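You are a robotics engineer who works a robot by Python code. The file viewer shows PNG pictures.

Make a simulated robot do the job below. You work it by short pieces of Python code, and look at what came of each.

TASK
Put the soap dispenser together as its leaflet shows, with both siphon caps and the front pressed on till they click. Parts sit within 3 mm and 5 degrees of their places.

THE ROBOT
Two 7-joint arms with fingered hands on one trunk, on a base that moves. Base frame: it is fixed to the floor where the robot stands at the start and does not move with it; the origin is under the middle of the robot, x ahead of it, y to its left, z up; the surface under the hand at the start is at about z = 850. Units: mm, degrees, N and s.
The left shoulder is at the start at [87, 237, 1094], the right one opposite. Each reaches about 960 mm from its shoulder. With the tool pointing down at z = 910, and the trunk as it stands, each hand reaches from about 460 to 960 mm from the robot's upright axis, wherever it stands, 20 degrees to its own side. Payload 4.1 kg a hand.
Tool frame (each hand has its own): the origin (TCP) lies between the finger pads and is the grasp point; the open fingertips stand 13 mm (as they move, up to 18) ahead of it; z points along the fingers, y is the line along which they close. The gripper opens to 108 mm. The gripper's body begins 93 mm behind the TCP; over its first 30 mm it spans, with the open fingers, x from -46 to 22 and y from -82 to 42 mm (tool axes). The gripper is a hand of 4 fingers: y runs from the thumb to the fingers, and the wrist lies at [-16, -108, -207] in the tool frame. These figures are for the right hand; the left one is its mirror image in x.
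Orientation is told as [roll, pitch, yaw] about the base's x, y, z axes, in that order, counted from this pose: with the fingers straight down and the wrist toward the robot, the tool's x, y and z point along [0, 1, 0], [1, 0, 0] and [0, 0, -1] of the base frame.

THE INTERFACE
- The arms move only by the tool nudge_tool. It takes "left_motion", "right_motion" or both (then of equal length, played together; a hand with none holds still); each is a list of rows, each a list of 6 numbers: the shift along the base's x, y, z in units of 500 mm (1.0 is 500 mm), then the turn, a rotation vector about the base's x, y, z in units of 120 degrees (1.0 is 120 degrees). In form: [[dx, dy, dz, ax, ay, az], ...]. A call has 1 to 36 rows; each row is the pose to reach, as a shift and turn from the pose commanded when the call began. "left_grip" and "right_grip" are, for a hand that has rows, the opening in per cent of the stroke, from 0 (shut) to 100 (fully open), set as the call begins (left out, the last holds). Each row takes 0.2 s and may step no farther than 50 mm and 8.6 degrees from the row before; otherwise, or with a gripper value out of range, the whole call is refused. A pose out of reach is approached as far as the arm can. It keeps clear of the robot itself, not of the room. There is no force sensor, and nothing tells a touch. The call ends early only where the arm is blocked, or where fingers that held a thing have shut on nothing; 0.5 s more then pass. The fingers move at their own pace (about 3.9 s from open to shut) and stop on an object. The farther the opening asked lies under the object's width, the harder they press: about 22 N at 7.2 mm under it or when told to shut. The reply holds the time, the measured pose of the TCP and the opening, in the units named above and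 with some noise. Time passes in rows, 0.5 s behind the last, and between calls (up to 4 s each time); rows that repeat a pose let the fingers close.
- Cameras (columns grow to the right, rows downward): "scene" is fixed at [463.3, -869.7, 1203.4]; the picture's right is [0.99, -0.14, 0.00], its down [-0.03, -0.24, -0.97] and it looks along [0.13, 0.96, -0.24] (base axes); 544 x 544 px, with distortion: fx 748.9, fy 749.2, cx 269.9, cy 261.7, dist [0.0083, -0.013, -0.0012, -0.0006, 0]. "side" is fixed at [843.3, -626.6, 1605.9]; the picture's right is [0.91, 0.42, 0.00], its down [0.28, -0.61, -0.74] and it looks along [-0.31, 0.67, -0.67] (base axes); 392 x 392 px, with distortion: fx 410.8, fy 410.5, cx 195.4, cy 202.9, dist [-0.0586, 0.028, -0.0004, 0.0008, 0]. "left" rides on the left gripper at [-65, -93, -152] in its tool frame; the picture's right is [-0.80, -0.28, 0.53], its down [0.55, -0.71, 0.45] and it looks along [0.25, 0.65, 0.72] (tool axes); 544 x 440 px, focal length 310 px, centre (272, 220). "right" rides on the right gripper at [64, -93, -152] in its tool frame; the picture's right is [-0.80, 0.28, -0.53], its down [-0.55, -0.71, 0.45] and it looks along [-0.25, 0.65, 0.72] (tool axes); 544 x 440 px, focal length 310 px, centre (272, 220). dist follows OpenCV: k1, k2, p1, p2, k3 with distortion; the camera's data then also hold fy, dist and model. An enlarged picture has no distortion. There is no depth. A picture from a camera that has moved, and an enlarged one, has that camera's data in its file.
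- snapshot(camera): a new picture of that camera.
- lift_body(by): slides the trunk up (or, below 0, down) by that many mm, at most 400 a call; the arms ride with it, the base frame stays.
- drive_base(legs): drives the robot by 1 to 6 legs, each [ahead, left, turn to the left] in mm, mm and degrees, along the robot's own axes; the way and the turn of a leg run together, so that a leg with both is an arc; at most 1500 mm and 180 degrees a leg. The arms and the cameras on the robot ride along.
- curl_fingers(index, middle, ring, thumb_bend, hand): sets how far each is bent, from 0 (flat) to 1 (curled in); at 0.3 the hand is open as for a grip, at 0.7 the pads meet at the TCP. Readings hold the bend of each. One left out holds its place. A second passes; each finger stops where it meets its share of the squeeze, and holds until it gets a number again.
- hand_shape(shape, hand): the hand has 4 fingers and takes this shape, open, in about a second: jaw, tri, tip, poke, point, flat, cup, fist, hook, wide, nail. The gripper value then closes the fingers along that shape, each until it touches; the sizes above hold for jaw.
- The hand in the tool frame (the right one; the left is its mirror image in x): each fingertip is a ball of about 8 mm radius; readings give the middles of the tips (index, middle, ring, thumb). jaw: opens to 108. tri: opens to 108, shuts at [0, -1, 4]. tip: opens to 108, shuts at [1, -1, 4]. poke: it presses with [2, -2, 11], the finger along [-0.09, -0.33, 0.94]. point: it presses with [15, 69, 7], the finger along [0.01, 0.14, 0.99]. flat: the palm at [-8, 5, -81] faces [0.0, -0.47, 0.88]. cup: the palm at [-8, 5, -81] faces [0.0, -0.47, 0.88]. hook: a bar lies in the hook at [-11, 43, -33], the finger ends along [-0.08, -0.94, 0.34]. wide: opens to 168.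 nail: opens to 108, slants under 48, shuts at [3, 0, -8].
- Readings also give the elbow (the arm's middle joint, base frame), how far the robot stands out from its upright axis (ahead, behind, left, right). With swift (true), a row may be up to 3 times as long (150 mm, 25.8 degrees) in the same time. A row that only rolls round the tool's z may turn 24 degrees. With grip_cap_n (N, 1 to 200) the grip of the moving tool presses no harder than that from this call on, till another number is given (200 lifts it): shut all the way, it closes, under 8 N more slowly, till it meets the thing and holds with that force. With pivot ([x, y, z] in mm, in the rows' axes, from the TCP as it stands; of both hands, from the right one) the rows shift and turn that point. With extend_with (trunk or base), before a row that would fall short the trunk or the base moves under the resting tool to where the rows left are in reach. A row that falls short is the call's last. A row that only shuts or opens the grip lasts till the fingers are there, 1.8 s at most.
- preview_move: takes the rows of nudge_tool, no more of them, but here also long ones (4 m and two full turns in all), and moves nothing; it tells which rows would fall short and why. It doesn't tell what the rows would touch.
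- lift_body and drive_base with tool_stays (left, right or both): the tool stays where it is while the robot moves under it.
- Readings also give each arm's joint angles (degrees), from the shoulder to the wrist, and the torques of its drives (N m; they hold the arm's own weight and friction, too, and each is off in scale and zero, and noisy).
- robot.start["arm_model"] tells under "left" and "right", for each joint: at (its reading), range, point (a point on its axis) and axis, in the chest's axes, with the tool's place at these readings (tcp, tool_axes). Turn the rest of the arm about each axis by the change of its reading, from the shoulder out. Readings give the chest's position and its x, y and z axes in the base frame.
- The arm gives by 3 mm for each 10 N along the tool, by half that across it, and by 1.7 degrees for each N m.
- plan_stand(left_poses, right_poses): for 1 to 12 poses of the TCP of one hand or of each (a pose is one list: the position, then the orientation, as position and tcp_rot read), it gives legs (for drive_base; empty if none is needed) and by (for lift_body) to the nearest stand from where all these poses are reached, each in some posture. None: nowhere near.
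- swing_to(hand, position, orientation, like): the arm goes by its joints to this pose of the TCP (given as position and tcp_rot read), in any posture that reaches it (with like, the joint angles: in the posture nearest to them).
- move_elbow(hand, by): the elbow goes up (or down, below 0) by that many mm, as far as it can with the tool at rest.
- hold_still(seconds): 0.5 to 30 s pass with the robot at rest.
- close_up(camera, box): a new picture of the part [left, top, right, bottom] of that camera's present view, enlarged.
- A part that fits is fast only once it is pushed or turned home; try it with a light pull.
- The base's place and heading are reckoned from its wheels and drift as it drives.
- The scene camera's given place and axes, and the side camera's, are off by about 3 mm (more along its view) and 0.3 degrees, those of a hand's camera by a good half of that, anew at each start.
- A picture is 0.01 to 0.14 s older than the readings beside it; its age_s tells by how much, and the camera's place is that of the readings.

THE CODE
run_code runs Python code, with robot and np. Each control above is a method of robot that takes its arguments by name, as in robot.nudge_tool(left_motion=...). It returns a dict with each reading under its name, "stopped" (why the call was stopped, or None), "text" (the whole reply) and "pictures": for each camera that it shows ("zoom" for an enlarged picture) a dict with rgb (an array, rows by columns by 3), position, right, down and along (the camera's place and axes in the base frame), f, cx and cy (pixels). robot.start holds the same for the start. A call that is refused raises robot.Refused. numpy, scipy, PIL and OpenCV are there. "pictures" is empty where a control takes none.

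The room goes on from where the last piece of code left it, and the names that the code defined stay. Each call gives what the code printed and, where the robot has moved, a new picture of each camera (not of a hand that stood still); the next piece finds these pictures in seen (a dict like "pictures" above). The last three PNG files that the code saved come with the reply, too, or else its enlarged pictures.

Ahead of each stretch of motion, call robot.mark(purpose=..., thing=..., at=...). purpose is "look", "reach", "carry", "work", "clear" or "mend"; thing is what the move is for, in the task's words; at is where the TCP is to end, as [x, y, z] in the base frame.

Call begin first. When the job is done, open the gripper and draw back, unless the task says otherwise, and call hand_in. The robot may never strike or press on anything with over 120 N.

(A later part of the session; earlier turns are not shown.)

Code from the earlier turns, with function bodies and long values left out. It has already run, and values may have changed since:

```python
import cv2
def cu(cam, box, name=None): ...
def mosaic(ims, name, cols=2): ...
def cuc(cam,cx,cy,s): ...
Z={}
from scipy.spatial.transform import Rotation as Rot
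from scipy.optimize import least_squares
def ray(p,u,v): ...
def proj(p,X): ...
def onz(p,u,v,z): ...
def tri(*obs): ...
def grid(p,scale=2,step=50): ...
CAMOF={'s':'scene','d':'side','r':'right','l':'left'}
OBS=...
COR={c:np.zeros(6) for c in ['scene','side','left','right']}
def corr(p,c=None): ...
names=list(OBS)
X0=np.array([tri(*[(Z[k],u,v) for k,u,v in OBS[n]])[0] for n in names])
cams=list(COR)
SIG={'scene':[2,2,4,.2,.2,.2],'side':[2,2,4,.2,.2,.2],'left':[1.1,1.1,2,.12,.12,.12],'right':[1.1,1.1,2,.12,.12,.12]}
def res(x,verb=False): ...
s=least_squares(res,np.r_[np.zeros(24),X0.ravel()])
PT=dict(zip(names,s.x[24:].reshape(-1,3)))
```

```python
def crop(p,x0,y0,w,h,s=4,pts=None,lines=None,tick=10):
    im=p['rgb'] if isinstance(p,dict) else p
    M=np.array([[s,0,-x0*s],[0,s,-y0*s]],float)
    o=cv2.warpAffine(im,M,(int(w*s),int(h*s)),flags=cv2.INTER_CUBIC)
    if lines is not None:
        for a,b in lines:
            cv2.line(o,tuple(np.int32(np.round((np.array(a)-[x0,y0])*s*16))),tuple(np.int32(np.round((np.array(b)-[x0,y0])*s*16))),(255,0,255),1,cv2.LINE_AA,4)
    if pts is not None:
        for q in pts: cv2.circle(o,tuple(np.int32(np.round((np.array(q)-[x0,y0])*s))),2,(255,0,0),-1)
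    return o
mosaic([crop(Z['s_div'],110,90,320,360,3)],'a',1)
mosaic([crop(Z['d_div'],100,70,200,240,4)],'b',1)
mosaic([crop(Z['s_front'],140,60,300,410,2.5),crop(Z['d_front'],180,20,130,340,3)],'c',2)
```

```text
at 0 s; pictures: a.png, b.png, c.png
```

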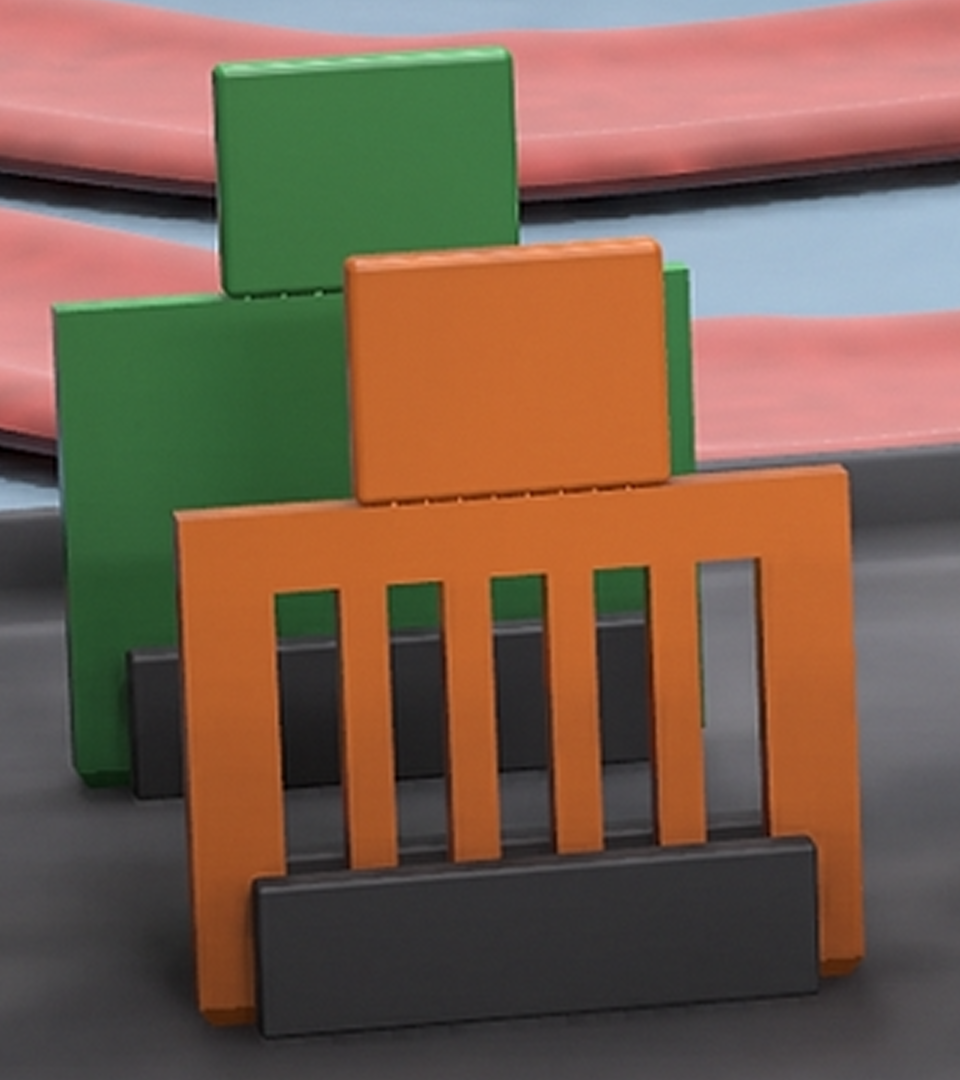

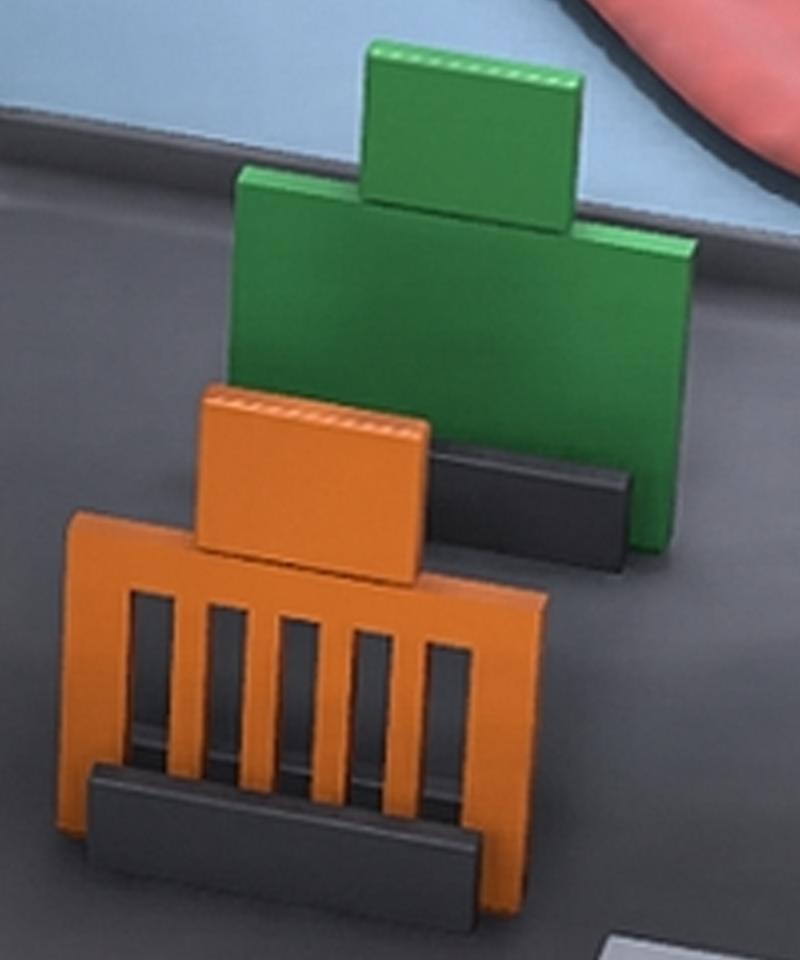

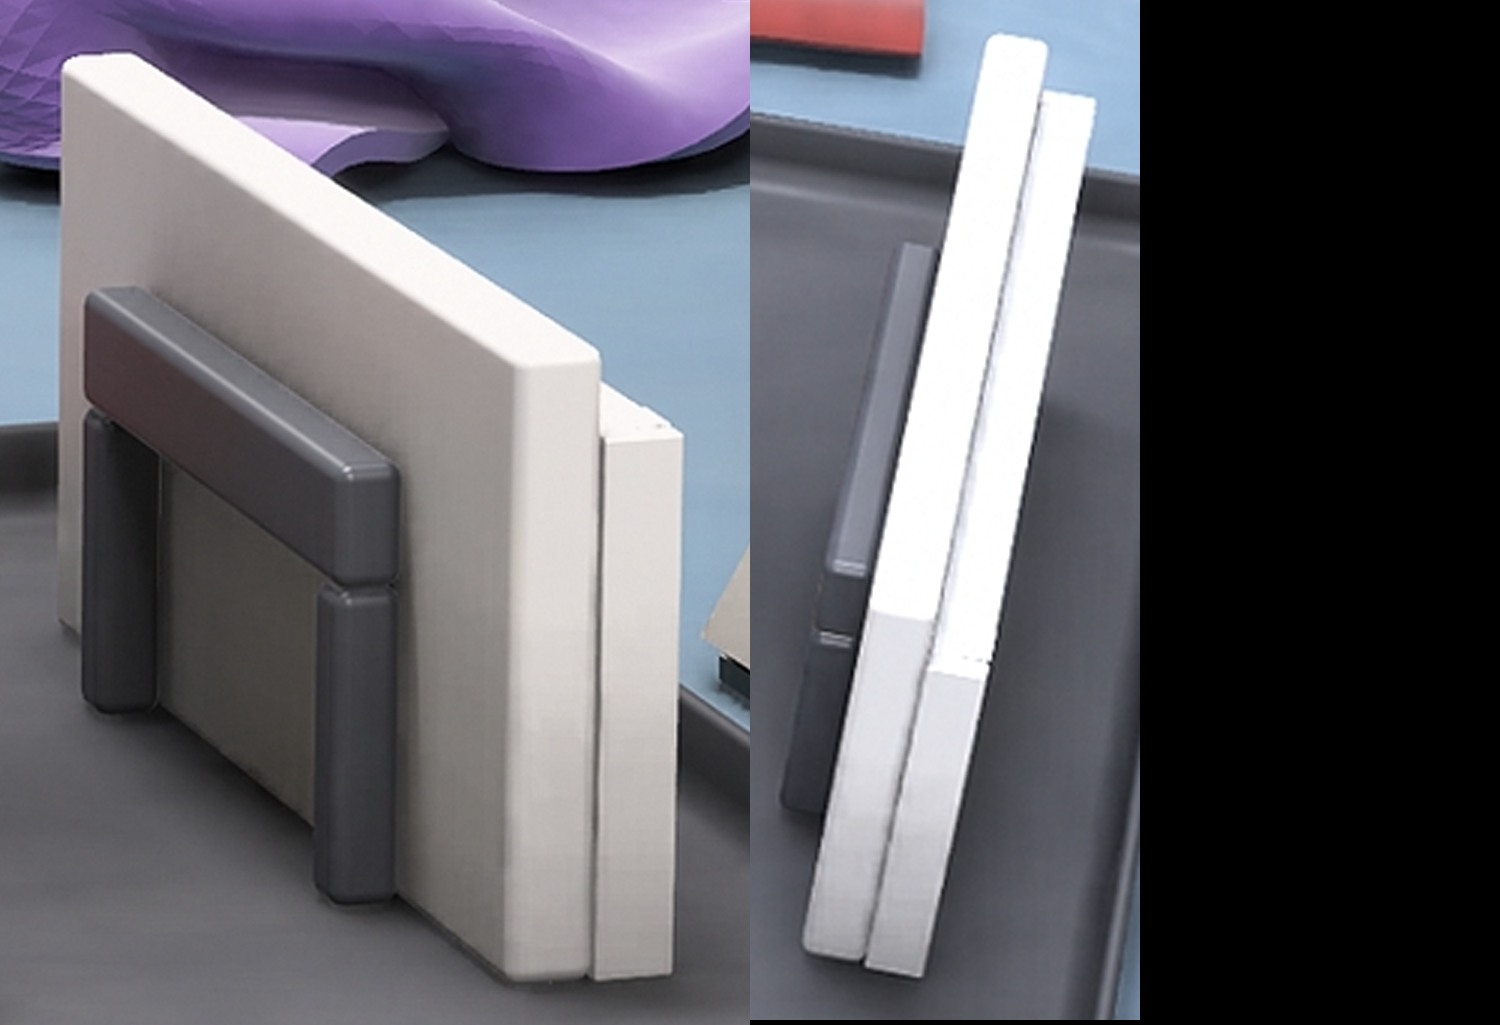

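```python
def T(*o): return tri(*[(corr(Z[k]),u,v) for k,u,v in o])
sd=lambda u,v:('s_div',110+u/3,90+v/3)
dd=lambda u,v:('d_div',100+u/4,70+v/4)
sf=lambda u,v:('s_front',140+u/2.5,60+v/2.5)
df=lambda u,v:('d_front',180+(u-750)/3,20+v/3)
Q={
'o_shL':T(sd(178,519),dd(70,528)),'o_shR':T(sd(848,472),dd(544,608)),
'o_tabL':T(sd(350,268),dd(202,400)),'o_tabR':T(sd(661,246),dd(427,436)),
'o_botL':T(sd(201,1011),dd(57,826)),'o_botR':T(sd(864,956),dd(523,910)),
'g_shL':T(sd(55,313),dd(238,183)),'g_shR':T(sd(689,269),dd(693,256)),
'g_tabL':T(sd(218,74),dd(367,56)),'g_tabR':T(sd(513,55),dd(580,88)),
'f_topNL':T(sf(515,366),df(871,612)),'f_topNR':T(sf(601,358),df(935,618)),
'f_topFL':T(sf(60,58),df(987,33)),'f_topFR':T(sf(134,52),df(1048,38)),
'f_botNL':T(sf(506,983),df(802,954)),'f_botNR':T(sf(590,978),df(863,961)),
'f_railTL':T(sf(609,445),df(930,672)),'f_railTR':T(sf(683,436),df(987,678)),
'f_railBL':T(sf(597,980),df(866,970)),'f_railBR':T(sf(672,973),df(922,977)),
'f_hdl':T(sf(338,476),df(829,568)),
}
for k,v in Q.items(): print(k,v)
U=(PT['B']-PT['A']);U[2]=0;W=np.linalg.norm(U);U/=W
U2=(PT['FRt']-PT['FLt']);print(W,np.degrees(np.arctan2(U[1],U[0])),np.linalg.norm(U2),np.degrees(np.arctan2(U2[1],U2[0])))
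Vv=np.array([U[1],-U[0],0])
def loc(X): 
    d=X-PT['A']; return np.array([d@U,d@Vv,d[2]])
for n in ['B','Ab','FLb','FRb','FLt','FRt','pegB']: print(n,loc(PT[n]))
print('pegY',loc(onz(corr(Z['d_d3']),174,112,PT['pegB'][2])))
print('rib1',loc(T(('s_d2',299,151),('d_d1',367,119),('r_d1',330,121))[0]))
print('rib2',loc(T(('s_d2',332,161),('d_d1',372,135),('r_d1',366,118))[0]))
for nm,k,u,v in [('r1','r_d1',330,121),('r2','r_d1',366,118),('r3','r_d2',179,104),('r4','r_d2',210,101),('r5','r_d2',381,88),('r6','r_d2',408,86),('i1','r_d1',381,386),('i2','r_d1',419,379),('d5','d_d2',296,233),('d6','d_d2',303,253),('di5','d_d2',139,264),('di6','d_d2',146,284)]:
    print(nm,loc(onz(corr(Z[k]),u,v,PT['A'][2]-2)))
for nm,k,u,v in [('mid rear','d_d1',188,54),('mid cross','d_d1',252,314),('cross left','d_d1',74,345),('mid front','d_d3',306,213)]:
    print(nm,loc(onz(corr(Z[k]),u,v,PT['A'][2])))
print('disc',loc(T(('d_d1',134,260),('r_d3',364,151))[0]))
print('handle',T(('s_cover',258,225),('d_cover',170,177)),T(('s_cover',311,222),('d_cover',197,181)),T(('s_cover',212,171),('d_cover',196,116)),T(('s_cover',260,168),('d_cover',220,120)))
```

```text
o_shL (array([448.92, 288.67, 902.38]), [0.21, 0.21])
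o_shR (array([507.63, 298.02, 902.17]), [0.24, 0.24])
o_tabL (array([464.5 , 292.01, 923.65]), [0.25, 0.25])
o_tabR (array([491.77, 296.85, 923.49]), [0.13, 0.13])
o_botL (array([449.19, 286.22, 858.43]), [0.47, 0.47])
o_botR (array([508.01, 295.67, 858.1 ]), [0.14, 0.14])
g_shL (array([437.21, 367.79, 901.95]), [0.18, 0.18])
g_shR (array([496.1 , 376.88, 902.  ]), [0.16, 0.16])
g_tabL (array([452.96, 370.84, 923.51]), [0.15, 0.15])
g_tabR (array([480.19, 375.27, 923.54]), [0.23, 0.23])
f_topNL (array([707.55, 256.85, 924.5 ]), [0.47, 0.47])
f_topNR (array([716.86, 258.75, 924.8 ]), [0.14, 0.14])
f_topFL (array([684.77, 410.11, 925.98]), [0.06, 0.06])
f_topFR (array([694.12, 413.17, 925.79]), [0.08, 0.08])
f_botNL (array([707.51, 256.37, 857.38]), [0.3, 0.3])
f_botNR (array([716.77, 258.71, 857.1 ]), [0.1, 0.1])
f_railTL (array([717.79, 257.97, 915.51]), [0.21, 0.21])
f_railTR (array([725.99, 259.59, 915.87]), [0.09, 0.09])
f_railBL (array([717.47, 257.15, 857.11]), [0.23, 0.23])
f_railBR (array([725.87, 259.04, 857.1 ]), [0.04, 0.04])
f_hdl (array([695.15, 289.71, 904.96]), [0.23, 0.23])
128.883329977097 37.16171181301756 146.46416180821458 37.19628945891627
B [128.88   0.    -0.01]
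Ab [ -0.03   0.03 -51.4 ]
FLb [ -8.82 238.07 -47.37]
FRb [137.61 238.1  -47.43]
FLt [ -8.8  238.01   5.  ]
FRt [137.66 237.93   5.05]
pegB [ 32.88  59.27 -19.93]
pegY [ 32.89 178.41 -19.93]
rib1 [122.87  45.57  -1.81]
rib2 [122.82  53.38  -1.54]
r1 [123.05  45.62  -2.  ]
r2 [123.12  53.59  -2.  ]
r3 [122.88 102.9   -2.  ]
r4 [123.04 111.08  -2.  ]
r5 [123.14 159.66  -2.  ]
r6 [123.15 167.95  -2.  ]
i1 [69.15 45.4  -2.  ]
i2 [69.27 53.54 -2.  ]
d5 [122.43 160.26  -2.  ]
d6 [122.66 168.01  -2.  ]
di5 [ 68.75 160.62  -2.  ]
di6 [ 69.34 168.29  -2.  ]
mid rear [64.44  3.66  0.  ]
mid cross [ 63.9  119.78   0.  ]
cross left [  3.   119.13   0.  ]
mid front [ 64.4  231.62   0.  ]
disc [ 32.74  59.27 -43.77]
handle (array([569.13, 152.59, 884.12]), [0.3, 0.3]) (array([582.32, 155.01, 883.97]), [0.88, 0.88]) (array([562.76, 201.33, 883.64]), [0.5, 0.5]) (array([575.11, 202.75, 883.85]), [0.0, 0.0])
at 0 s; pictures: none, as the robot has not moved
```

```python
def D(u,v,w): return PT['A']+u*U+v*Vv+np.array([0,0,w])
def ps(h,poses):
    try:
        r=robot.plan_stand(**{h+'_poses':[list(map(float,p)) for p in poses]}); return r['text']
    except robot.Refused as e: return 'refused '+str(e)
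print('div L',ps('left',[[478,296,918,0,0,-81],[466,375,918,0,0,-81],[*D(96,49.5,14),0,0,-52.8],[*D(96,164,14),0,0,-52.8],[*D(96,164,90),0,0,-52.8]]))
print('caps L',ps('left',[[755,98,888,0,0,-52.8],[635,262,888,0,0,-52.8],[*D(33,59,-15),0,0,-52.8],[*D(33,178,-15),0,0,-52.8],[*D(33,178,60),0,0,-52.8]]))
print('cover L',ps('left',[[572,176,880,0,0,9],[*D(33,118,20),0,0,37.2],[*D(33,118,70),0,0,37.2]]))
print('cover R',ps('right',[[572,176,880,0,0,9],[*D(33,118,20),0,0,37.2],[*D(33,118,70),0,0,37.2]]))
print('front R',ps('right',[[701,335,915,0,0,9],[701,335,990,0,0,9],[*D(64,243,10),0,0,127.2],[*D(64,243,90),0,0,127.2]]))
print('front R pick',ps('right',[[701,335,915,0,0,9]]))
print('front R place',ps('right',[[*D(64,243,10),0,0,127.2],[*D(64,243,90),0,0,127.2]]))
print('front L',ps('left',[[701,335,915,0,0,-171],[701,335,990,0,0,-171],[*D(64,243,10),0,0,-52.8],[*D(64,243,90),0,0,-52.8]]))
print('front L pick',ps('left',[[701,335,915,0,0,-171]]))
print('front L place',ps('left',[[*D(64,243,10),0,0,-52.8],[*D(64,243,90),0,0,-52.8]]))
print(D(64.4,243,0))
S0=robot.start['pictures']
for k,c in [('scene','scene'),('side','side')]: S0[k]['cam']=c
print('table edge',onz(corr(S0['scene']),78,241,853),onz(corr(S0['scene']),160,543,853),onz(corr(S0['side']),214,86,853),onz(corr(S0['side']),54,390,853))
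print('leaflet',onz(corr(S0['scene']),467,361,853),onz(corr(S0['scene']),340,281,853),tri((corr(S0['scene']),421,128),(corr(S0['side']),391,107)))
```

```text
div L legs: [[75.0, -75.0, 0.0]]
by: 100.0
caps L legs: [[75.0, -150.0, 0.0]]
by: 0.0
cover L legs: [[75.0, -75.0, 0.0]]
by: 0.0
cover R legs: []
by: 0.0
front R legs: [[75.0, 0.0, 0.0], [0.0, 0.0, 30.0]]
by: 0.0
front R pick legs: [[75.0, 75.0, 0.0], [0.0, 0.0, 15.0]]
by: 0.0
front R place legs: [[75.0, -75.0, 0.0], [0.0, 0.0, 15.0]]
by: 0.0
front L legs: [[75.0, 0.0, 0.0], [0.0, 0.0, -30.0]]
by: 0.0
front L pick legs: [[75.0, 0.0, 0.0], [0.0, 0.0, -30.0]]
by: 0.0
front L place legs: [[75.0, -75.0, 0.0], [0.0, 0.0, -15.0]]
by: 0.0
[ 719.05 -294.71  904.5 ]
table edge [258.36 789.47 853.  ] [ 448.27 -352.59  853.  ] [267.69 784.58 853.  ] [ 473.86 -438.47  853.  ]
leaflet [832.25 -17.02 853.  ] [757.81 382.68 853.  ] (array([ 891.67,  369.54, 1118.82]), [2.79, 2.79])
at 0 s; pictures: scene, side
```

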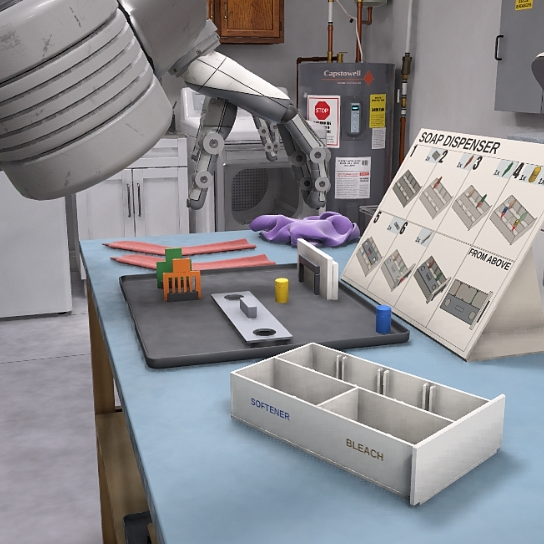

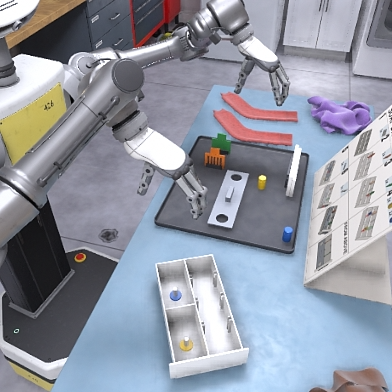

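```python
AM=robot.start['arm_model']
R0=np.array([[0,1,0],[1,0,0],[0,0,-1]],float).T
def Rt(rpy): return Rot.from_euler('xyz',rpy,degrees=True).as_matrix()@R0
def rpy_of(R): return Rot.from_matrix(R@R0.T).as_euler('xyz',degrees=True)
def rod(a,t):
    K=np.array([[0,-a[2],a[1]],[a[2],0,-a[0]],[-a[1],a[0],0]]);return np.eye(3)+np.sin(t)*K+(1-np.cos(t))*K@K
for h in AM:
    AM[h]['ax']=np.array([np.array(a)/np.linalg.norm(a) for a in AM[h]['axis']]);AM[h]['pt']=np.array(AM[h]['point'])
def fk(h,q):
    m=AM[h];R=np.eye(3);t=np.zeros(3);P=[];A=[]
    for i in range(7):
        P.append(R@m['pt'][i]+t);A.append(R@m['ax'][i])
        Ri=rod(m['ax'][i],np.radians(q[i]-m['at'][i]))
        t=t+R@(m['pt'][i]-Ri@m['pt'][i]);R=R@Ri
    return R@np.array(m['tcp'])+t,R@np.array(m['tool_axes']).T,np.array(P),np.array(A)
def jac(h,q):
    p,R,P,A=fk(h,q);return np.vstack([np.cross(A,p-P).T,A.T]),p,R,P
def ik(h,p,R,q0,it=80,marg=3):
    q=np.array(q0,float);rg=np.array(AM[h]['range'])
    for i in range(it):
        J,pp,RR,P=jac(h,q)
        e=np.r_[p-pp,300*Rot.from_matrix(R@RR.T).as_rotvec()];J=J.copy();J[3:]*=300
        if np.linalg.norm(e)<0.3:return q,True,P
        dq=J.T@np.linalg.solve(J@J.T+200*np.eye(6),e)
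        dq=np.degrees(dq);dq*=min(1,15/np.abs(dq).max())
        q=np.clip(q+dq,rg[:,0]+marg,rg[:,1]-marg)
    return q,False,P
def tochest(pose,stand):
    bx,by,bh,bz=stand;Rb=Rot.from_euler('z',bh,degrees=True).as_matrix()
    return Rb.T@(np.array(pose[:3])-[bx+3,by,1085.6+bz]),Rb.T@Rt(pose[3:])
rng=np.random.default_rng(0)
def best(h,pose,stand,n=14):
    p,R=tochest(pose,stand);rg=np.array(AM[h]['range']);out=[]
    for k in range(n):
        q0=AM[h]['at'] if k==0 else rg[:,0]+rng.random(7)*(rg[:,1]-rg[:,0])
        q,ok,P=ik(h,p,R,q0,50)
        if ok: out.append((min((q-rg[:,0]).min(),(rg[:,1]-q).min()),q,P[3]))
    return max(out,key=lambda o:o[0]) if out else None
POS={'o_pick':[478,296,918,0,0,-81],'g_pick':[466,375,918,0,0,-81],'o_pl':[*D(96,49.5,14),0,0,-52.8],'g_pl':[*D(96,164,14),0,0,-52.8],
'b_pick':[755,98,888,0,0,-52.8],'y_pl':[*D(33,178,-15),0,0,-52.8],'c_pick':[572,176,880,0,0,9],'c_pl':[*D(33,118,20),0,0,37.2],'c_pick2':[572,176,880,0,0,-171],'c_pl2':[*D(33,118,20),0,0,-142.8],
'f_pick':[701,335,915,0,0,-171],'f_pl':[*D(64,243,10),0,0,-52.8]}
for stand in [(0,0,0,0),(75,0,-30,0),(75,0,-30,80),(60,0,-20,60)]:
    print(stand)
    for k,p in POS.items():
        b=best('left',p,stand);print('  ',k,None if b is None else (round(b[0]),b[1].round(),b[2].round()))
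print(ps('left',list(POS.values())[:6]+[POS['f_pick'],POS['f_pl']]))
print(ps('left',list(POS.values())[:8]+[POS['f_pick'],POS['f_pl']]))
Z['d_base']=cu('side',[0,220,172,392],'a'); Z['s_leg']=cu('scene',[0,290,254,544],'b')
```

```text
(0, 0, 0, 0)
   o_pick (37, array([ 32.,  76., -22., 106., -69.,  78., 130.]), array([215., 591., -56.]))
   g_pick (23, array([ 67., 102., -66., 121., 133., -58., -57.]), array([148., 600., 113.]))
   o_pl (38, array([ 72.,  23., -54., 101.,  58., -77.,  32.]), array([457., 276., -78.]))
   g_pl (37, array([ 114.,   14., -109.,   72.,  108.,  -28.,   27.]), array([438., 136., 153.]))
   b_pick (43, array([ 64.,  37., -43.,  85.,  72., -72.,  -2.]), array([427., 381., -85.]))
   y_pl (27, array([ 81.,   4., -61.,  73.,  57., -67.,  30.]), array([452., 137., -54.]))
   c_pick (26, array([  70.,   61.,  -59.,  118., -125.,   88., -102.]), array([368., 495.,   9.]))
   c_pl (20, array([115.,  -3., -98.,  45., -90.,  89., -75.]), array([403.,  35., 124.]))
   c_pick2 (20, array([ 102.,   47., -103.,   87.,  144.,  -89., -124.]), array([429., 366., 138.]))
   c_pl2 None
   f_pick None
   f_pl (18, array([ 98.,  -5., -72.,  39.,  83., -54.,  12.]), array([426.,  51.,  27.]))
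(75, 0, -30, 0)
   o_pick (8, array([-58.,  58.,  62., 126., -64.,  81., 124.]), array([-175.,  541.,  -57.]))
   g_pick (8, array([ 160.,   67.,  109.,  118., -140.,  -61., -164.]), array([159., 463., 330.]))
   o_pl (24, array([  60.,   67.,  -44.,  120., -112.,   75., -138.]), array([326., 533., -12.]))
   g_pl (36, array([ 107.,   60., -107.,   98.,  -94.,   38., -136.]), array([378., 434., 173.]))
   b_pick (19, array([ 11.,  78.,  -4., 125.,  74., -67.,  18.]), array([135., 610., -68.]))
   y_pl (29, array([  63.,   43.,  -43.,  100., -125.,   81., -143.]), array([413., 415., -76.]))
   c_pick None
   c_pl (6, array([100.,  37., -86.,  92., -99., 109., -42.]), array([452., 308., 119.]))
   c_pick2 (23, array([ 36.,  98., -49., 111., -53.,  92.,  59.]), array([146., 611.,  59.]))
   c_pl2 (39, array([ 76.,  52., -57., 102., 118., -76., -49.]), array([411., 439.,  12.]))
   f_pick (23, array([108.,  36., 121.,  93.,  36.,  92., -55.]), array([428., 342., 163.]))
   f_pl (38, array([ 68.,  42., -56., 104.,  53., -77.,  50.]), array([427., 398., -55.]))
(75, 0, -30, 80)
   o_pick (3, array([-63.,  58.,  48., 125., -69.,  68., 114.]), array([-189.,  533.,  -46.]))
   g_pick (14, array([-52.,  44.,  58., 115., -74.,  93., 107.]), array([-198.,  489., -142.]))
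   o_pl (23, array([  95.,   70., -101.,  121., -120.,   44., -115.]), array([344., 499., 123.]))
   g_pl (30, array([  67.,   55.,  -61.,   99., -118.,   62., -142.]), array([385., 472., -26.]))
   b_pick (21, array([  91.,   97., -125.,  123.,   47.,  -17.,   50.]), array([180., 593., 116.]))
   y_pl (46, array([  88.,   49.,  -91.,   98., -118.,   48., -121.]), array([428., 404.,  62.]))
   c_pick None
   c_pl (6, array([ 104.,   34., -105.,  115.,   86.,  -93.,  166.]), array([452., 286., 131.]))
   c_pick2 (35, array([ 64.,  96., -94., 109., -54.,  76.,  50.]), array([179., 602.,  76.]))
   c_pl2 (46, array([  88.,   51., -101.,   84.,  -36.,   57.,   92.]), array([421., 419.,  62.]))
   f_pick (12, array([  86.,   26.,  122.,   74., -119., -103.,  135.]), array([459., 329.,   8.]))
   f_pl (41, array([ 69.,  44., -71., 103.,  49., -64.,  57.]), array([422., 409., -51.]))
(60, 0, -20, 60)
   o_pick (12, array([ 42., 130., -92., 132., -21.,  31.,  72.]), array([ -1., 559., 199.]))
   g_pick (11, array([ 53., 136., -85., 133., 151., -42., -88.]), array([-39., 543., 204.]))
   o_pl (28, array([  63.,   53.,  -53.,  110., -118.,   69., -144.]), array([385., 466., -52.]))
   g_pl (38, array([ 60.,  34., -53., 106.,  47., -77.,  42.]), array([ 418.,  369., -124.]))
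   b_pick (28, array([ 29.,  62., -24., 116.,  65., -69.,  12.]), array([ 240.,  555., -139.]))
   y_pl (38, array([ 61.,  28., -58., 105.,  41., -77.,  48.]), array([ 426.,  329., -138.]))
   c_pick (3, array([ -54.,  144.,   35.,  136., -130.,   57.,  -52.]), array([259., 481., 216.]))
   c_pl (25, array([ 109.,   21., -104.,   80.,  -91.,   90.,  -46.]), array([452., 191., 141.]))
   c_pick2 (33, array([ 76.,  81., -97., 101., -53.,  82.,  51.]), array([275., 565.,  66.]))
   c_pl2 (48, array([ 89.,  36., -94.,  69., -39.,  67.,  91.]), array([459., 327.,  40.]))
   f_pick (15, array([  84.,   82., -112.,   67.,  -49.,  100.,   19.]), array([274., 561.,  89.]))
   f_pl (53, array([ 80.,  32., -78.,  91.,  57., -57.,  52.]), array([461., 315., -14.]))
legs: [[75.0, 0.0, 0.0], [0.0, 0.0, -30.0]]
by: 0.0
legs: [[75.0, 0.0, 0.0], [0.0, 0.0, -30.0]]
by: 100.0
at 0 s; pictures: scene, side, a.png, b.png
```

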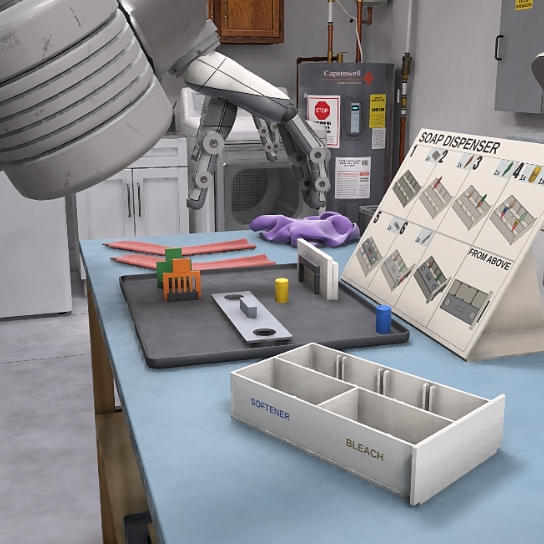

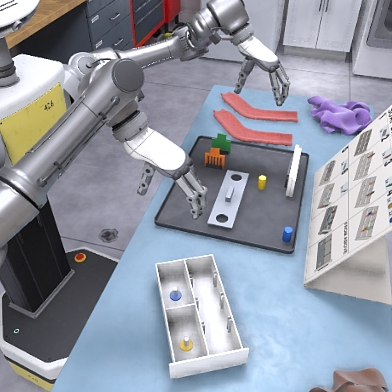

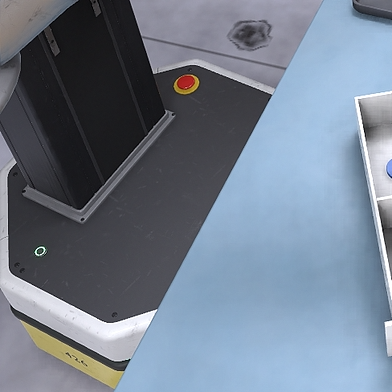

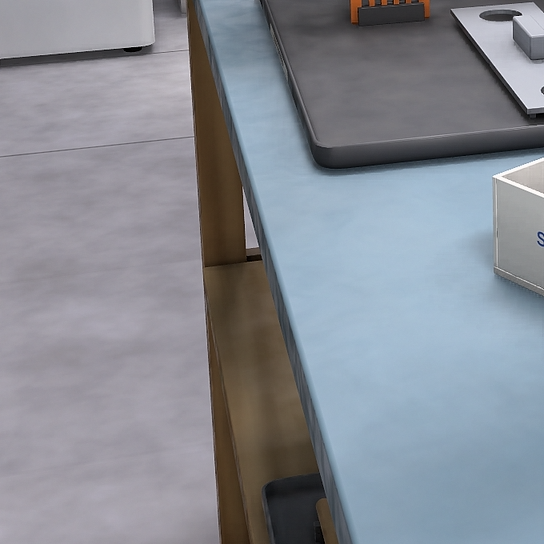

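```python
from scipy.ndimage import gaussian_filter1d
CMD={'left':(np.array(robot.start['left_position'],float),Rt([0,0,0])),'right':(np.array(robot.start['right_position'],float),Rt([0,0,0]))}
LAST=robot.start
def asR(o): 
    o=np.array(o,float); return o if o.shape==(3,3) else Rt(o)
def path(h,wps,vmax=35,wmax=7.5,n=None,blend=15,ease=True,start=None):
    p0,Ra=CMD[h] if start is None else start
    P=[p0];Rs=[Ra]
    for p,o in wps: P.append(np.array(p,float));Rs.append(Rs[-1] if o is None else asR(o))
    # dense samples, parameter in 'rows'
    S=[0];
    for i in range(1,len(P)):
        S.append(S[-1]+max(np.linalg.norm(P[i]-P[i-1])/vmax,np.degrees(Rot.from_matrix(Rs[i]@Rs[i-1].T).magnitude())/wmax,1e-3))
    from scipy.spatial.transform import Slerp
    sl=Slerp(S,Rot.from_matrix(np.array(Rs)))
    N=600;s=np.linspace(0,S[-1],N);PP=np.stack([np.interp(s,S,np.array(P)[:,k]) for k in range(3)],1)
    RV=(sl(np.clip(s,0,S[-1]))*Rot.from_matrix(Ra).inv()).as_rotvec()
    for i in range(1,N):
        a=np.linalg.norm(RV[i])
        if a>1e-6:
            alt=RV[i]*(1-2*np.pi/a)
            if np.linalg.norm(alt-RV[i-1])<np.linalg.norm(RV[i]-RV[i-1]): RV[i]=alt
    X=np.hstack([PP-p0,np.degrees(RV)])
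    if blend and len(P)>2:
        sg=min(blend/vmax/S[-1]*N,N/6)
        E=np.vstack([2*X[0]-X[:0:-1],X,2*X[-1]-X[-2::-1]]);X=gaussian_filter1d(E,sg,axis=0)[N-1:2*N-1]
    if n is None: n=int(np.ceil(S[-1]+(2 if ease and S[-1]>1 else 0)))
    w=np.ones(n)
    if ease and n>=5: w[0]=w[-1]=0.35;w[1]=w[-2]=0.72
    elif ease and n>=3: w[0]=w[-1]=0.6
    t=np.cumsum(w)/w.sum()
    Y=np.stack([np.interp(t,np.linspace(0,1,N),X[:,k]) for k in range(6)],1)
    return (Y/[500,500,500,120,120,120]).tolist()
def endof(h,rows):
    r=np.array(rows[-1]);p,R=CMD[h];return p+r[:3]*500,Rot.from_rotvec(np.radians(r[3:]*120)).as_matrix()@R
def show(r,hs=('left','right')):
    print('t',r['t'],'stopped',r['stopped'],'base',r['robot x, y, heading'],'chest',r['chest position'])
    for h in hs:
        print(h,r[h+'_position'],r[h+'_tcp_rot'],'cmd',CMD[h][0],rpy_of(CMD[h][1]),'open',r[h+'_opening'],r[h+'_shape'])
        print('   tips',r[h+'_fingertips'],'bend',r[h+'_bend']);print('   q',r[h+'_joint angles'],'tau',r[h+'_joint torques'],'elbow',r[h+'_elbow'])
def go(left=None,right=None,quiet=False,**kw):
    global LAST
    a={}
    if left is not None:a['left_motion']=left
    if right is not None:a['right_motion']=right
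    r=robot.nudge_tool(**a,**kw);LAST=r
    hs=[h for h,m in (('left',left),('right',right)) if m is not None]
    for h in hs: CMD[h]=endof(h,a[h+'_motion'])
    if r['stopped']: print('!!',r['text'])
    if not quiet: show(r,hs)
    return r
rowsL=path('left',[([478,294,975],[0,0,-81])])
rowsR=path('right',[([385,-380,1085],[0,0,0])],n=len(rowsL))
print(len(rowsL))
print(robot.preview_move(left_motion=rowsL,right_motion=rowsR)['text'])
wl=[([478,294,975],[0,0,-81]),([478,294,918],None),([478,294,1000],None),(D(96,49.5,90),[0,0,-52.8]),(D(96,49.5,14),None),(D(96,164,90),None),(D(96,164,14),None),(D(33,178,-15),None)]
def absrows(h,wps):
    p0,Ra=CMD[h];R=Ra;o_=[]
    for p,o in wps:
        if o is not None:R=asR(o)
        o_.append([*((np.array(p)-p0)/500),*(Rot.from_matrix(R@Ra.T).as_rotvec(degrees=True)/120)])
    return [list(map(float,r)) for r in o_]
print(robot.preview_move(left_motion=absrows('left',wl),right_motion=[rowsR[-1]]*len(wl))['text'])
```

```text
13
every row is in reach
left fingertips at the last pose, as now bent (base frame): [[478.0, 231.0, 972.0], [497.0, 233.0, 972.0], [514.0, 236.0, 976.0], [474.0, 354.0, 974.0]]
right fingertips at the last pose, as now bent (base frame): [[445.0, -372.0, 1080.0], [446.0, -391.0, 1080.0], [446.0, -409.0, 1084.0], [323.0, -388.0, 1082.0]]
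every row is in reach
left fingertips at the last pose, as now bent (base frame): [[683.0, -318.0, 886.0], [699.0, -307.0, 886.0], [714.0, -296.0, 890.0], [622.0, -211.0, 888.0]]
right fingertips at the last pose, as now bent (base frame): [[445.0, -372.0, 1080.0], [446.0, -391.0, 1080.0], [446.0, -409.0, 1084.0], [323.0, -388.0, 1082.0]]
at 0 s; pictures: scene, side
```

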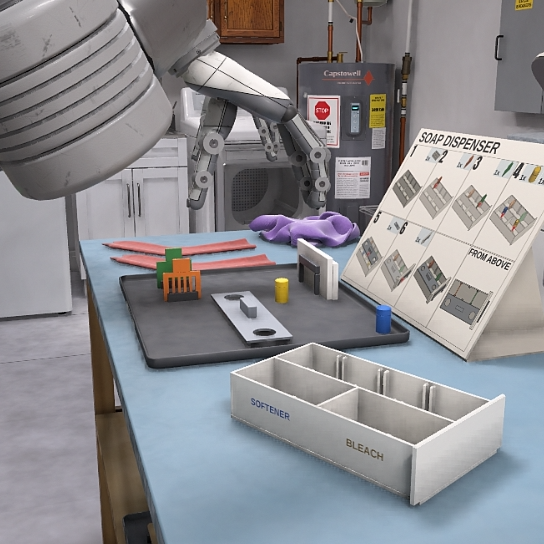

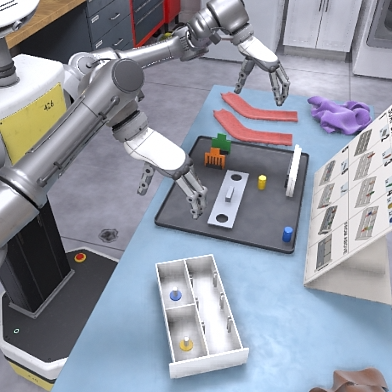

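```python
for i in range(3):
    r=robot.snapshot(camera='left');p=r['pictures']['left'];print(r.get('t'),r.get('left_position'),r.get('left_tcp_rot'),p['position'],list(p['along']))
SHOT={0:robot.start}
robot.mark(purpose='reach',thing='orange divider',at=[478,294,918])
r=robot.hand_shape(shape='tri',hand='left');show(r,['left'])
rowsL=path('left',[([478,294,960],[0,0,-81])])
rowsR=path('right',[([385,-380,1085],[0,0,0])],n=len(rowsL))
r=go(rowsL,rowsR,left_grip=30)
```

```text
None None None [ 479.1  294.4 1232.6] [np.float64(0.6483), np.float64(0.2488), np.float64(-0.7197)]
None None None [ 479.1  294.4 1232.6] [np.float64(0.6483), np.float64(0.2488), np.float64(-0.7197)]
None None None [ 479.1  294.4 1232.6] [np.float64(0.6483), np.float64(0.2488), np.float64(-0.7197)]
t 0.9 stopped None base [-0.5, 2.0, -0.1] chest [2.9, 0.5, 1085.6]
left [571.6, 359.0, 1080.0] [-0.1, 0.1, 0.0] cmd [ 571.6  358.9 1080.2] [0. 0. 0.] open 105.5 tri
   tips [[-9.4, 61.2, 3.9], [10.4, 61.9, 3.6], [27.5, -7.6, -56.5], [6.4, -61.1, 2.1]] bend [0.3, 0.3, 0.93, 0.31]
   q [52.1, 77.7, -16.2, 126.2, 76.4, -96.9, 53.3] tau [16.23, 10.71, 9.78, -1.6, -1.18, 0.57, -0.2] elbow [260.6, 580.1, 1099.0]
t 4.7 stopped None base [-0.5, 2.0, -0.1] chest [2.7, -0.0, 1085.1]
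left [477.1, 292.4, 961.8] [0.0, 0.0, -81.1] cmd [478. 294. 960.] [  0.   0. -81.] open 31.5 tri
   tips [[-9.3, 24.5, 4.3], [9.8, 24.2, 4.2], [26.3, -7.5, -59.9], [1.7, -24.9, 3.6]] bend [0.58, 0.58, 0.95, 0.59]
   q [31.8, 70.2, -2.0, 127.7, 111.4, -87.9, -22.1] tau [13.94, 13.24, 9.71, -0.08, -0.24, 0.74, -0.11] elbow [231.4, 582.2, 1005.3]
right [385.0, -382.7, 1082.5] [-0.1, 0.0, 0.0] cmd [ 385. -380. 1085.] [0. 0. 0.] open 107.9 jaw
   tips [[9.5, 61.2, 4.0], [-9.8, 61.5, 4.5], [-28.2, 61.6, 0.2], [-6.2, -61.1, 1.7]] bend [0.3, 0.3, 0.3, 0.3]
   q [67.2, 129.2, -48.4, 128.5, -70.5, 60.1, -153.0] tau [3.63, 7.96, 7.11, -4.55, 0.17, -0.45, 0.0] elbow [-13.9, -565.0, 1269.0]
at 5 s; pictures: scene, right, left, side
```

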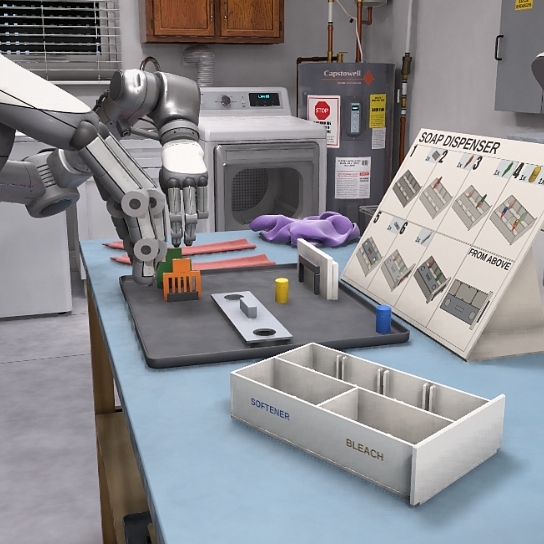

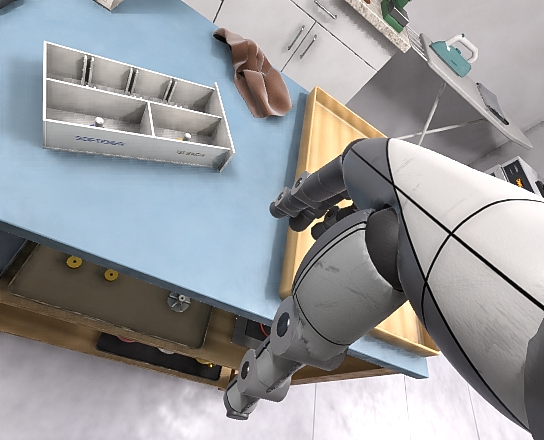

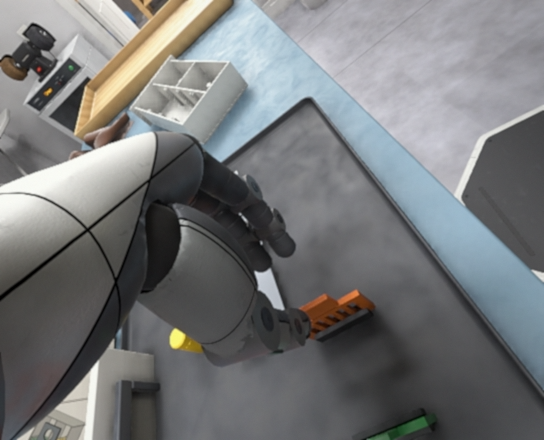

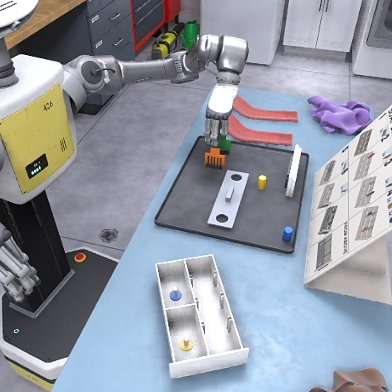

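```python
SH=1
SHOT[1]=LAST
def zz(key,cx,cy,s=None):
    cam=CAMOF[key[0]]
    W_,H_={'scene':(544,544),'side':(392,392)}.get(cam,(544,440))
    if s is None: s=W_/6
    h=s*H_/W_
    cx=min(max(cx,s/2),W_-s/2);cy=min(max(cy,h/2),H_-h/2)
    p=cu(cam,[float(cx-s/2),float(cy-h/2),float(cx+s/2),float(cy+h/2)]);p['cam']=cam;p['shot']=SH;Z[key]=p;return p
mosaic([zz('r1a',80,75),zz('r1b',80,125),zz('r1c',195,140),zz('r1d',180,100)],'a')
mosaic([zz('l1a',340,315),zz('l1b',210,95,100),zz('l1c',170,95,100),zz('l1d',400,410)],'b')
mosaic([zz('s1a',184,258,92),zz('d1a',216,140)],'c')
```

```text
at 5 s; pictures: a.png, b.png, c.png
```

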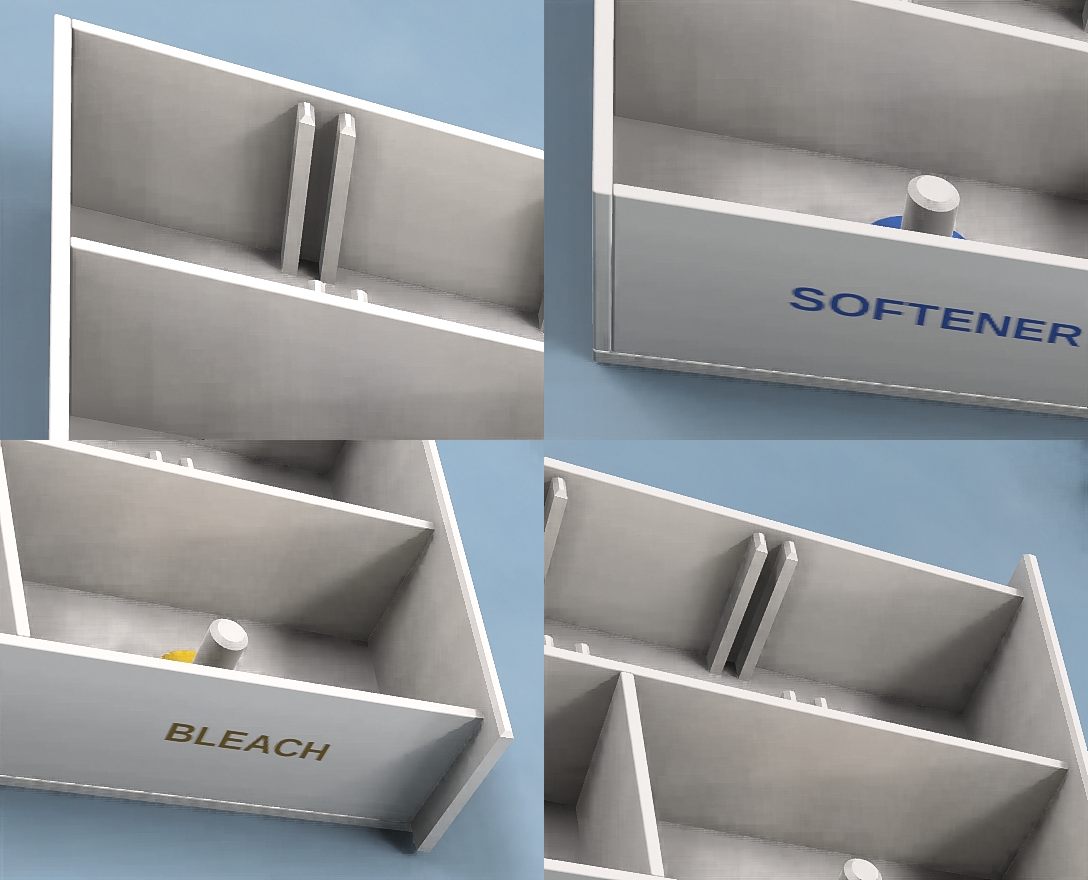

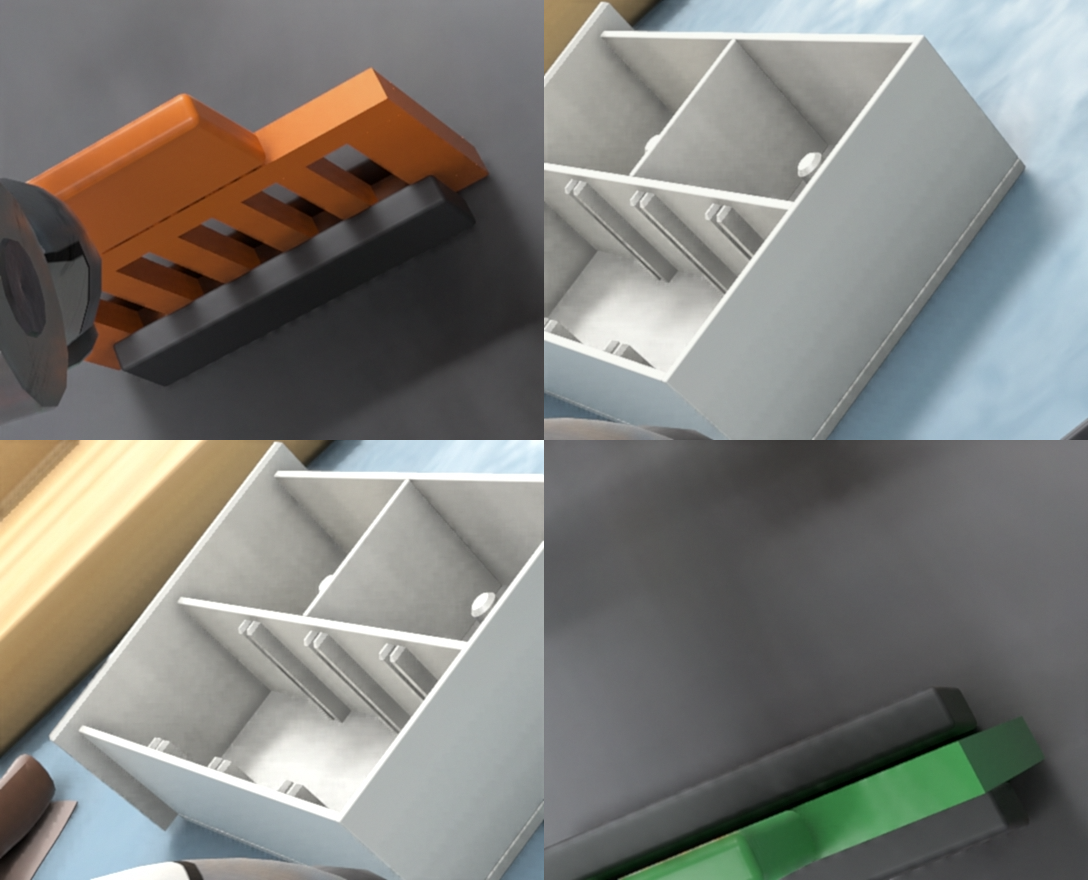

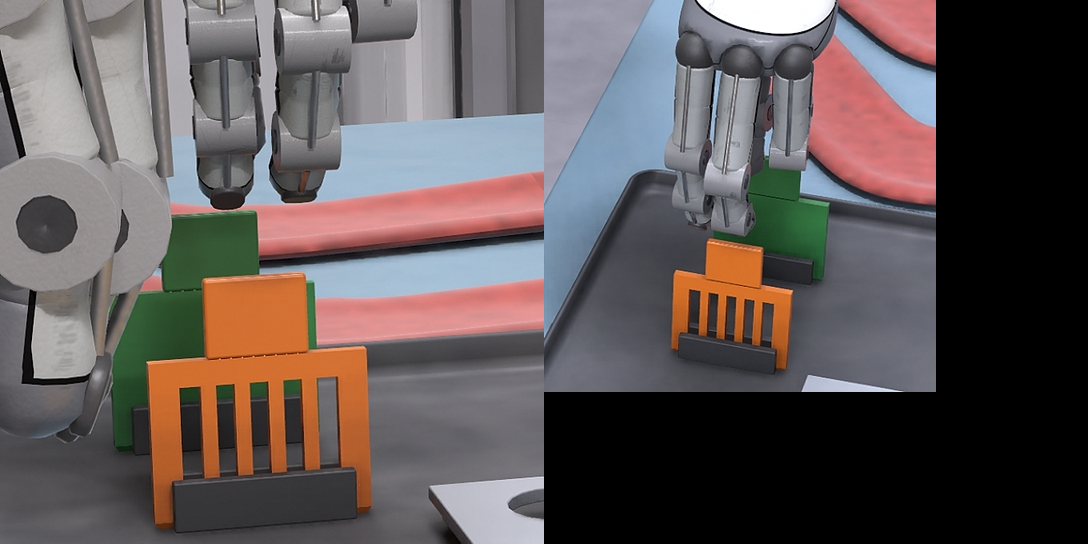

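```python
OBS['B']+=[('r1a',55,14),('l1b',124,381)]
OBS['A']+=[('r1b',49,192),('l1b',379,35)]
OBS['Ab']+=[('r1b',50,361),('l1b',481,168)]
OBS['pegB']+=[('r1b',391,189),('l1b',263,163)]
OBS['FLt']+=[('r1c',513,298)];OBS['FLb']+=[('r1c',428,413)];OBS['FRt']+=[('r1d',491,117)]
OBS['pegY']=[('d_d3',174,112),('r1c',230,192)]
OBS['o_shL']=[sd(178,519),dd(70,528),('l1a',373,68)]
OBS['g_shL']=[sd(55,313),dd(238,183),('l1d',416,301)]
SCOR={}
def corr(p,c=None):
    if c is None: c=COR[p['cam']]+SCOR.get((p['cam'],p.get('shot',0)),0)
    R=np.stack([p['right'],p['down'],p['along']],1)
    U_,_,V=np.linalg.svd(R);R=U_@V
    R2=R@Rot.from_rotvec(np.radians(c[3:])).as_matrix()
    q=dict(p);q['position']=np.array(p['position'])+R@c[:3];q['right'],q['down'],q['along']=R2.T
    return q
SAMEZ=[('A','B'),('FLb','FRb'),('FLt','FRt'),('blue','yel'),('C1','C2'),('C2','C3'),('C3','C4'),('pegB','pegY')]
VERT=[('A','Ab'),('FLb','FLt'),('FRb','FRt')]
def BA(sp=0.5,sr=0.08,verb=1.2):
    global PT,U,Vv
    names=list(OBS)
    shots=sorted({(Z[k]['cam'],Z[k]['shot']) for n in names for k,_,_ in OBS[n] if Z[k]['cam'] in('left','right')})
    X0=np.array([T(*OBS[n])[0] for n in names]);ns=len(shots)
    def unpack(x):
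        return {c:x[6*i:6*i+6] for i,c in enumerate(cams)},{s:x[24+6*i:30+6*i] for i,s in enumerate(shots)},dict(zip(names,x[24+6*ns:].reshape(-1,3)))
    keys={k for n in names for k,_,_ in OBS[n]}
    def res(x,v=None):
        C,SC,X=unpack(x);r=[]
        P={k:corr(Z[k],C[Z[k]['cam']]+SC.get((Z[k]['cam'],Z[k]['shot']),0)) for k in keys}
        for n in names:
            for k,u,v_ in OBS[n]:
                e=proj(P[k],X[n])[0]-[u,v_]
                if v and np.abs(e).max()>v: print(n,k,e)
                r+=list(e)
        for c in cams: r+=list(C[c]/SIG[c])
        for s in shots: r+=list(SC[s]/([sp]*3+[sr]*3))
        for a,b in SAMEZ: r.append((X[a][2]-X[b][2])/0.15)
        for a,b in VERT: r+=list((X[a][:2]-X[b][:2])/0.2)
        return np.array(r)
    s=least_squares(res,np.r_[np.concatenate([COR[c] for c in cams]),np.zeros(6*ns),X0.ravel()])
    res(s.x,verb);C,SC,X=unpack(s.x);COR.update(C);SCOR.update(SC);PT=X
    print('cost',s.cost,len(s.fun)-len(s.x))
    for c in C:print(c,C[c])
    for c in SC:print(c,SC[c])
    U=(PT['B']-PT['A'])+(PT['FRt']-PT['FLt']);U[2]=0;U/=np.linalg.norm(U);Vv=np.array([U[1],-U[0],0])
BA()
for n in PT: print(n,PT[n],loc(PT[n]))
def tcp(h,r=None):
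    r=LAST if r is None else r
    return np.array(r[h+'_position']),Rt(r[h+'_tcp_rot'])
def tips(h,r=None):
    r=LAST if r is None else r
    p,R=tcp(h,r);return p+np.array(r[h+'_fingertips'])@R.T
def drawtips(key,h,r=None,s=2):
    p=corr(Z[key]);im=cv2.resize(p['rgb'],None,fx=s,fy=s,interpolation=cv2.INTER_CUBIC)
    for X in tips(h,r):
        q=proj(p,X)[0];rad=8*p['f']/((X-p['position'])@p['along'])
        cv2.circle(im,tuple(np.int32((q+0.25)*s*16)),int(rad*s*16),(255,0,255),1,cv2.LINE_AA,4)
    return im
zz('l1e',275,250)
mosaic([drawtips('s1a','left')[:600],drawtips('d1a','left')[:600]],'a');mosaic([drawtips('l1e','left')],'b',1)
```

```text
B r_d1 [-0.64  1.23]
B l1b [-1.35  0.22]
C2 s_cover [-1.51 -0.28]
cost 26.660439977050316 77
scene [ 2.13  1.36 -5.69  0.32 -0.2  -0.02]
side [ 0.03 -1.37 -0.38  0.   -0.09 -0.17]
left [ 0.22  0.66  1.78  0.   -0.03  0.15]
right [ 0.48  0.37 -3.12 -0.07 -0.03  0.18]
('left', 0) [0.08 0.1  0.24 0.   0.   0.05]
('left', 1) [-0.03  0.03 -0.13 -0.   -0.02  0.02]
('right', 0) [ 0.17  0.56 -0.15 -0.05  0.02 -0.02]
('right', 1) [-0.07 -0.49 -0.04  0.02 -0.04  0.1 ]
A [ 520.48 -140.97  902.84] [0. 0. 0.]
B [623.58 -62.7  902.8 ] [129.45   0.05  -0.04]
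Ab [ 520.53 -140.97  851.25] [  0.04   0.03 -51.6 ]
FLb [ 657.86 -336.67  855.2 ] [ -9.02 238.93 -47.64]
FRb [ 775.21 -247.66  855.13] [138.27 239.05 -47.71]
FLt [ 657.84 -336.64  907.87] [ -9.01 238.9    5.03]
FRt [ 775.15 -247.45  907.91] [138.35 238.85   5.07]
pegB [ 582.92 -168.46  882.88] [ 33.09  59.66 -19.97]
blue [755.25  97.55 890.97] [331.24 -47.88 -11.87]
yel [635.42 263.03 890.98] [ 335.94 -252.14  -11.86]
C1 [523.17 284.78 864.94] [ 259.72 -337.37  -37.91]
C2 [586.79 294.68 864.95] [ 316.37 -306.76  -37.89]
C3 [621.46  67.87 864.98] [ 206.75 -105.19  -37.86]
C4 [557.83  58.15 864.95] [ 150.21 -135.95  -37.89]
pegY [ 655.14 -263.71  882.88] [ 32.96 179.2  -19.96]
o_shL [448.26 289.29 900.58] [ 202.8  -386.28   -2.26]
g_shL [436.66 368.5  900.26] [ 241.49 -456.37   -2.59]
at 5 s; pictures: b.png
```

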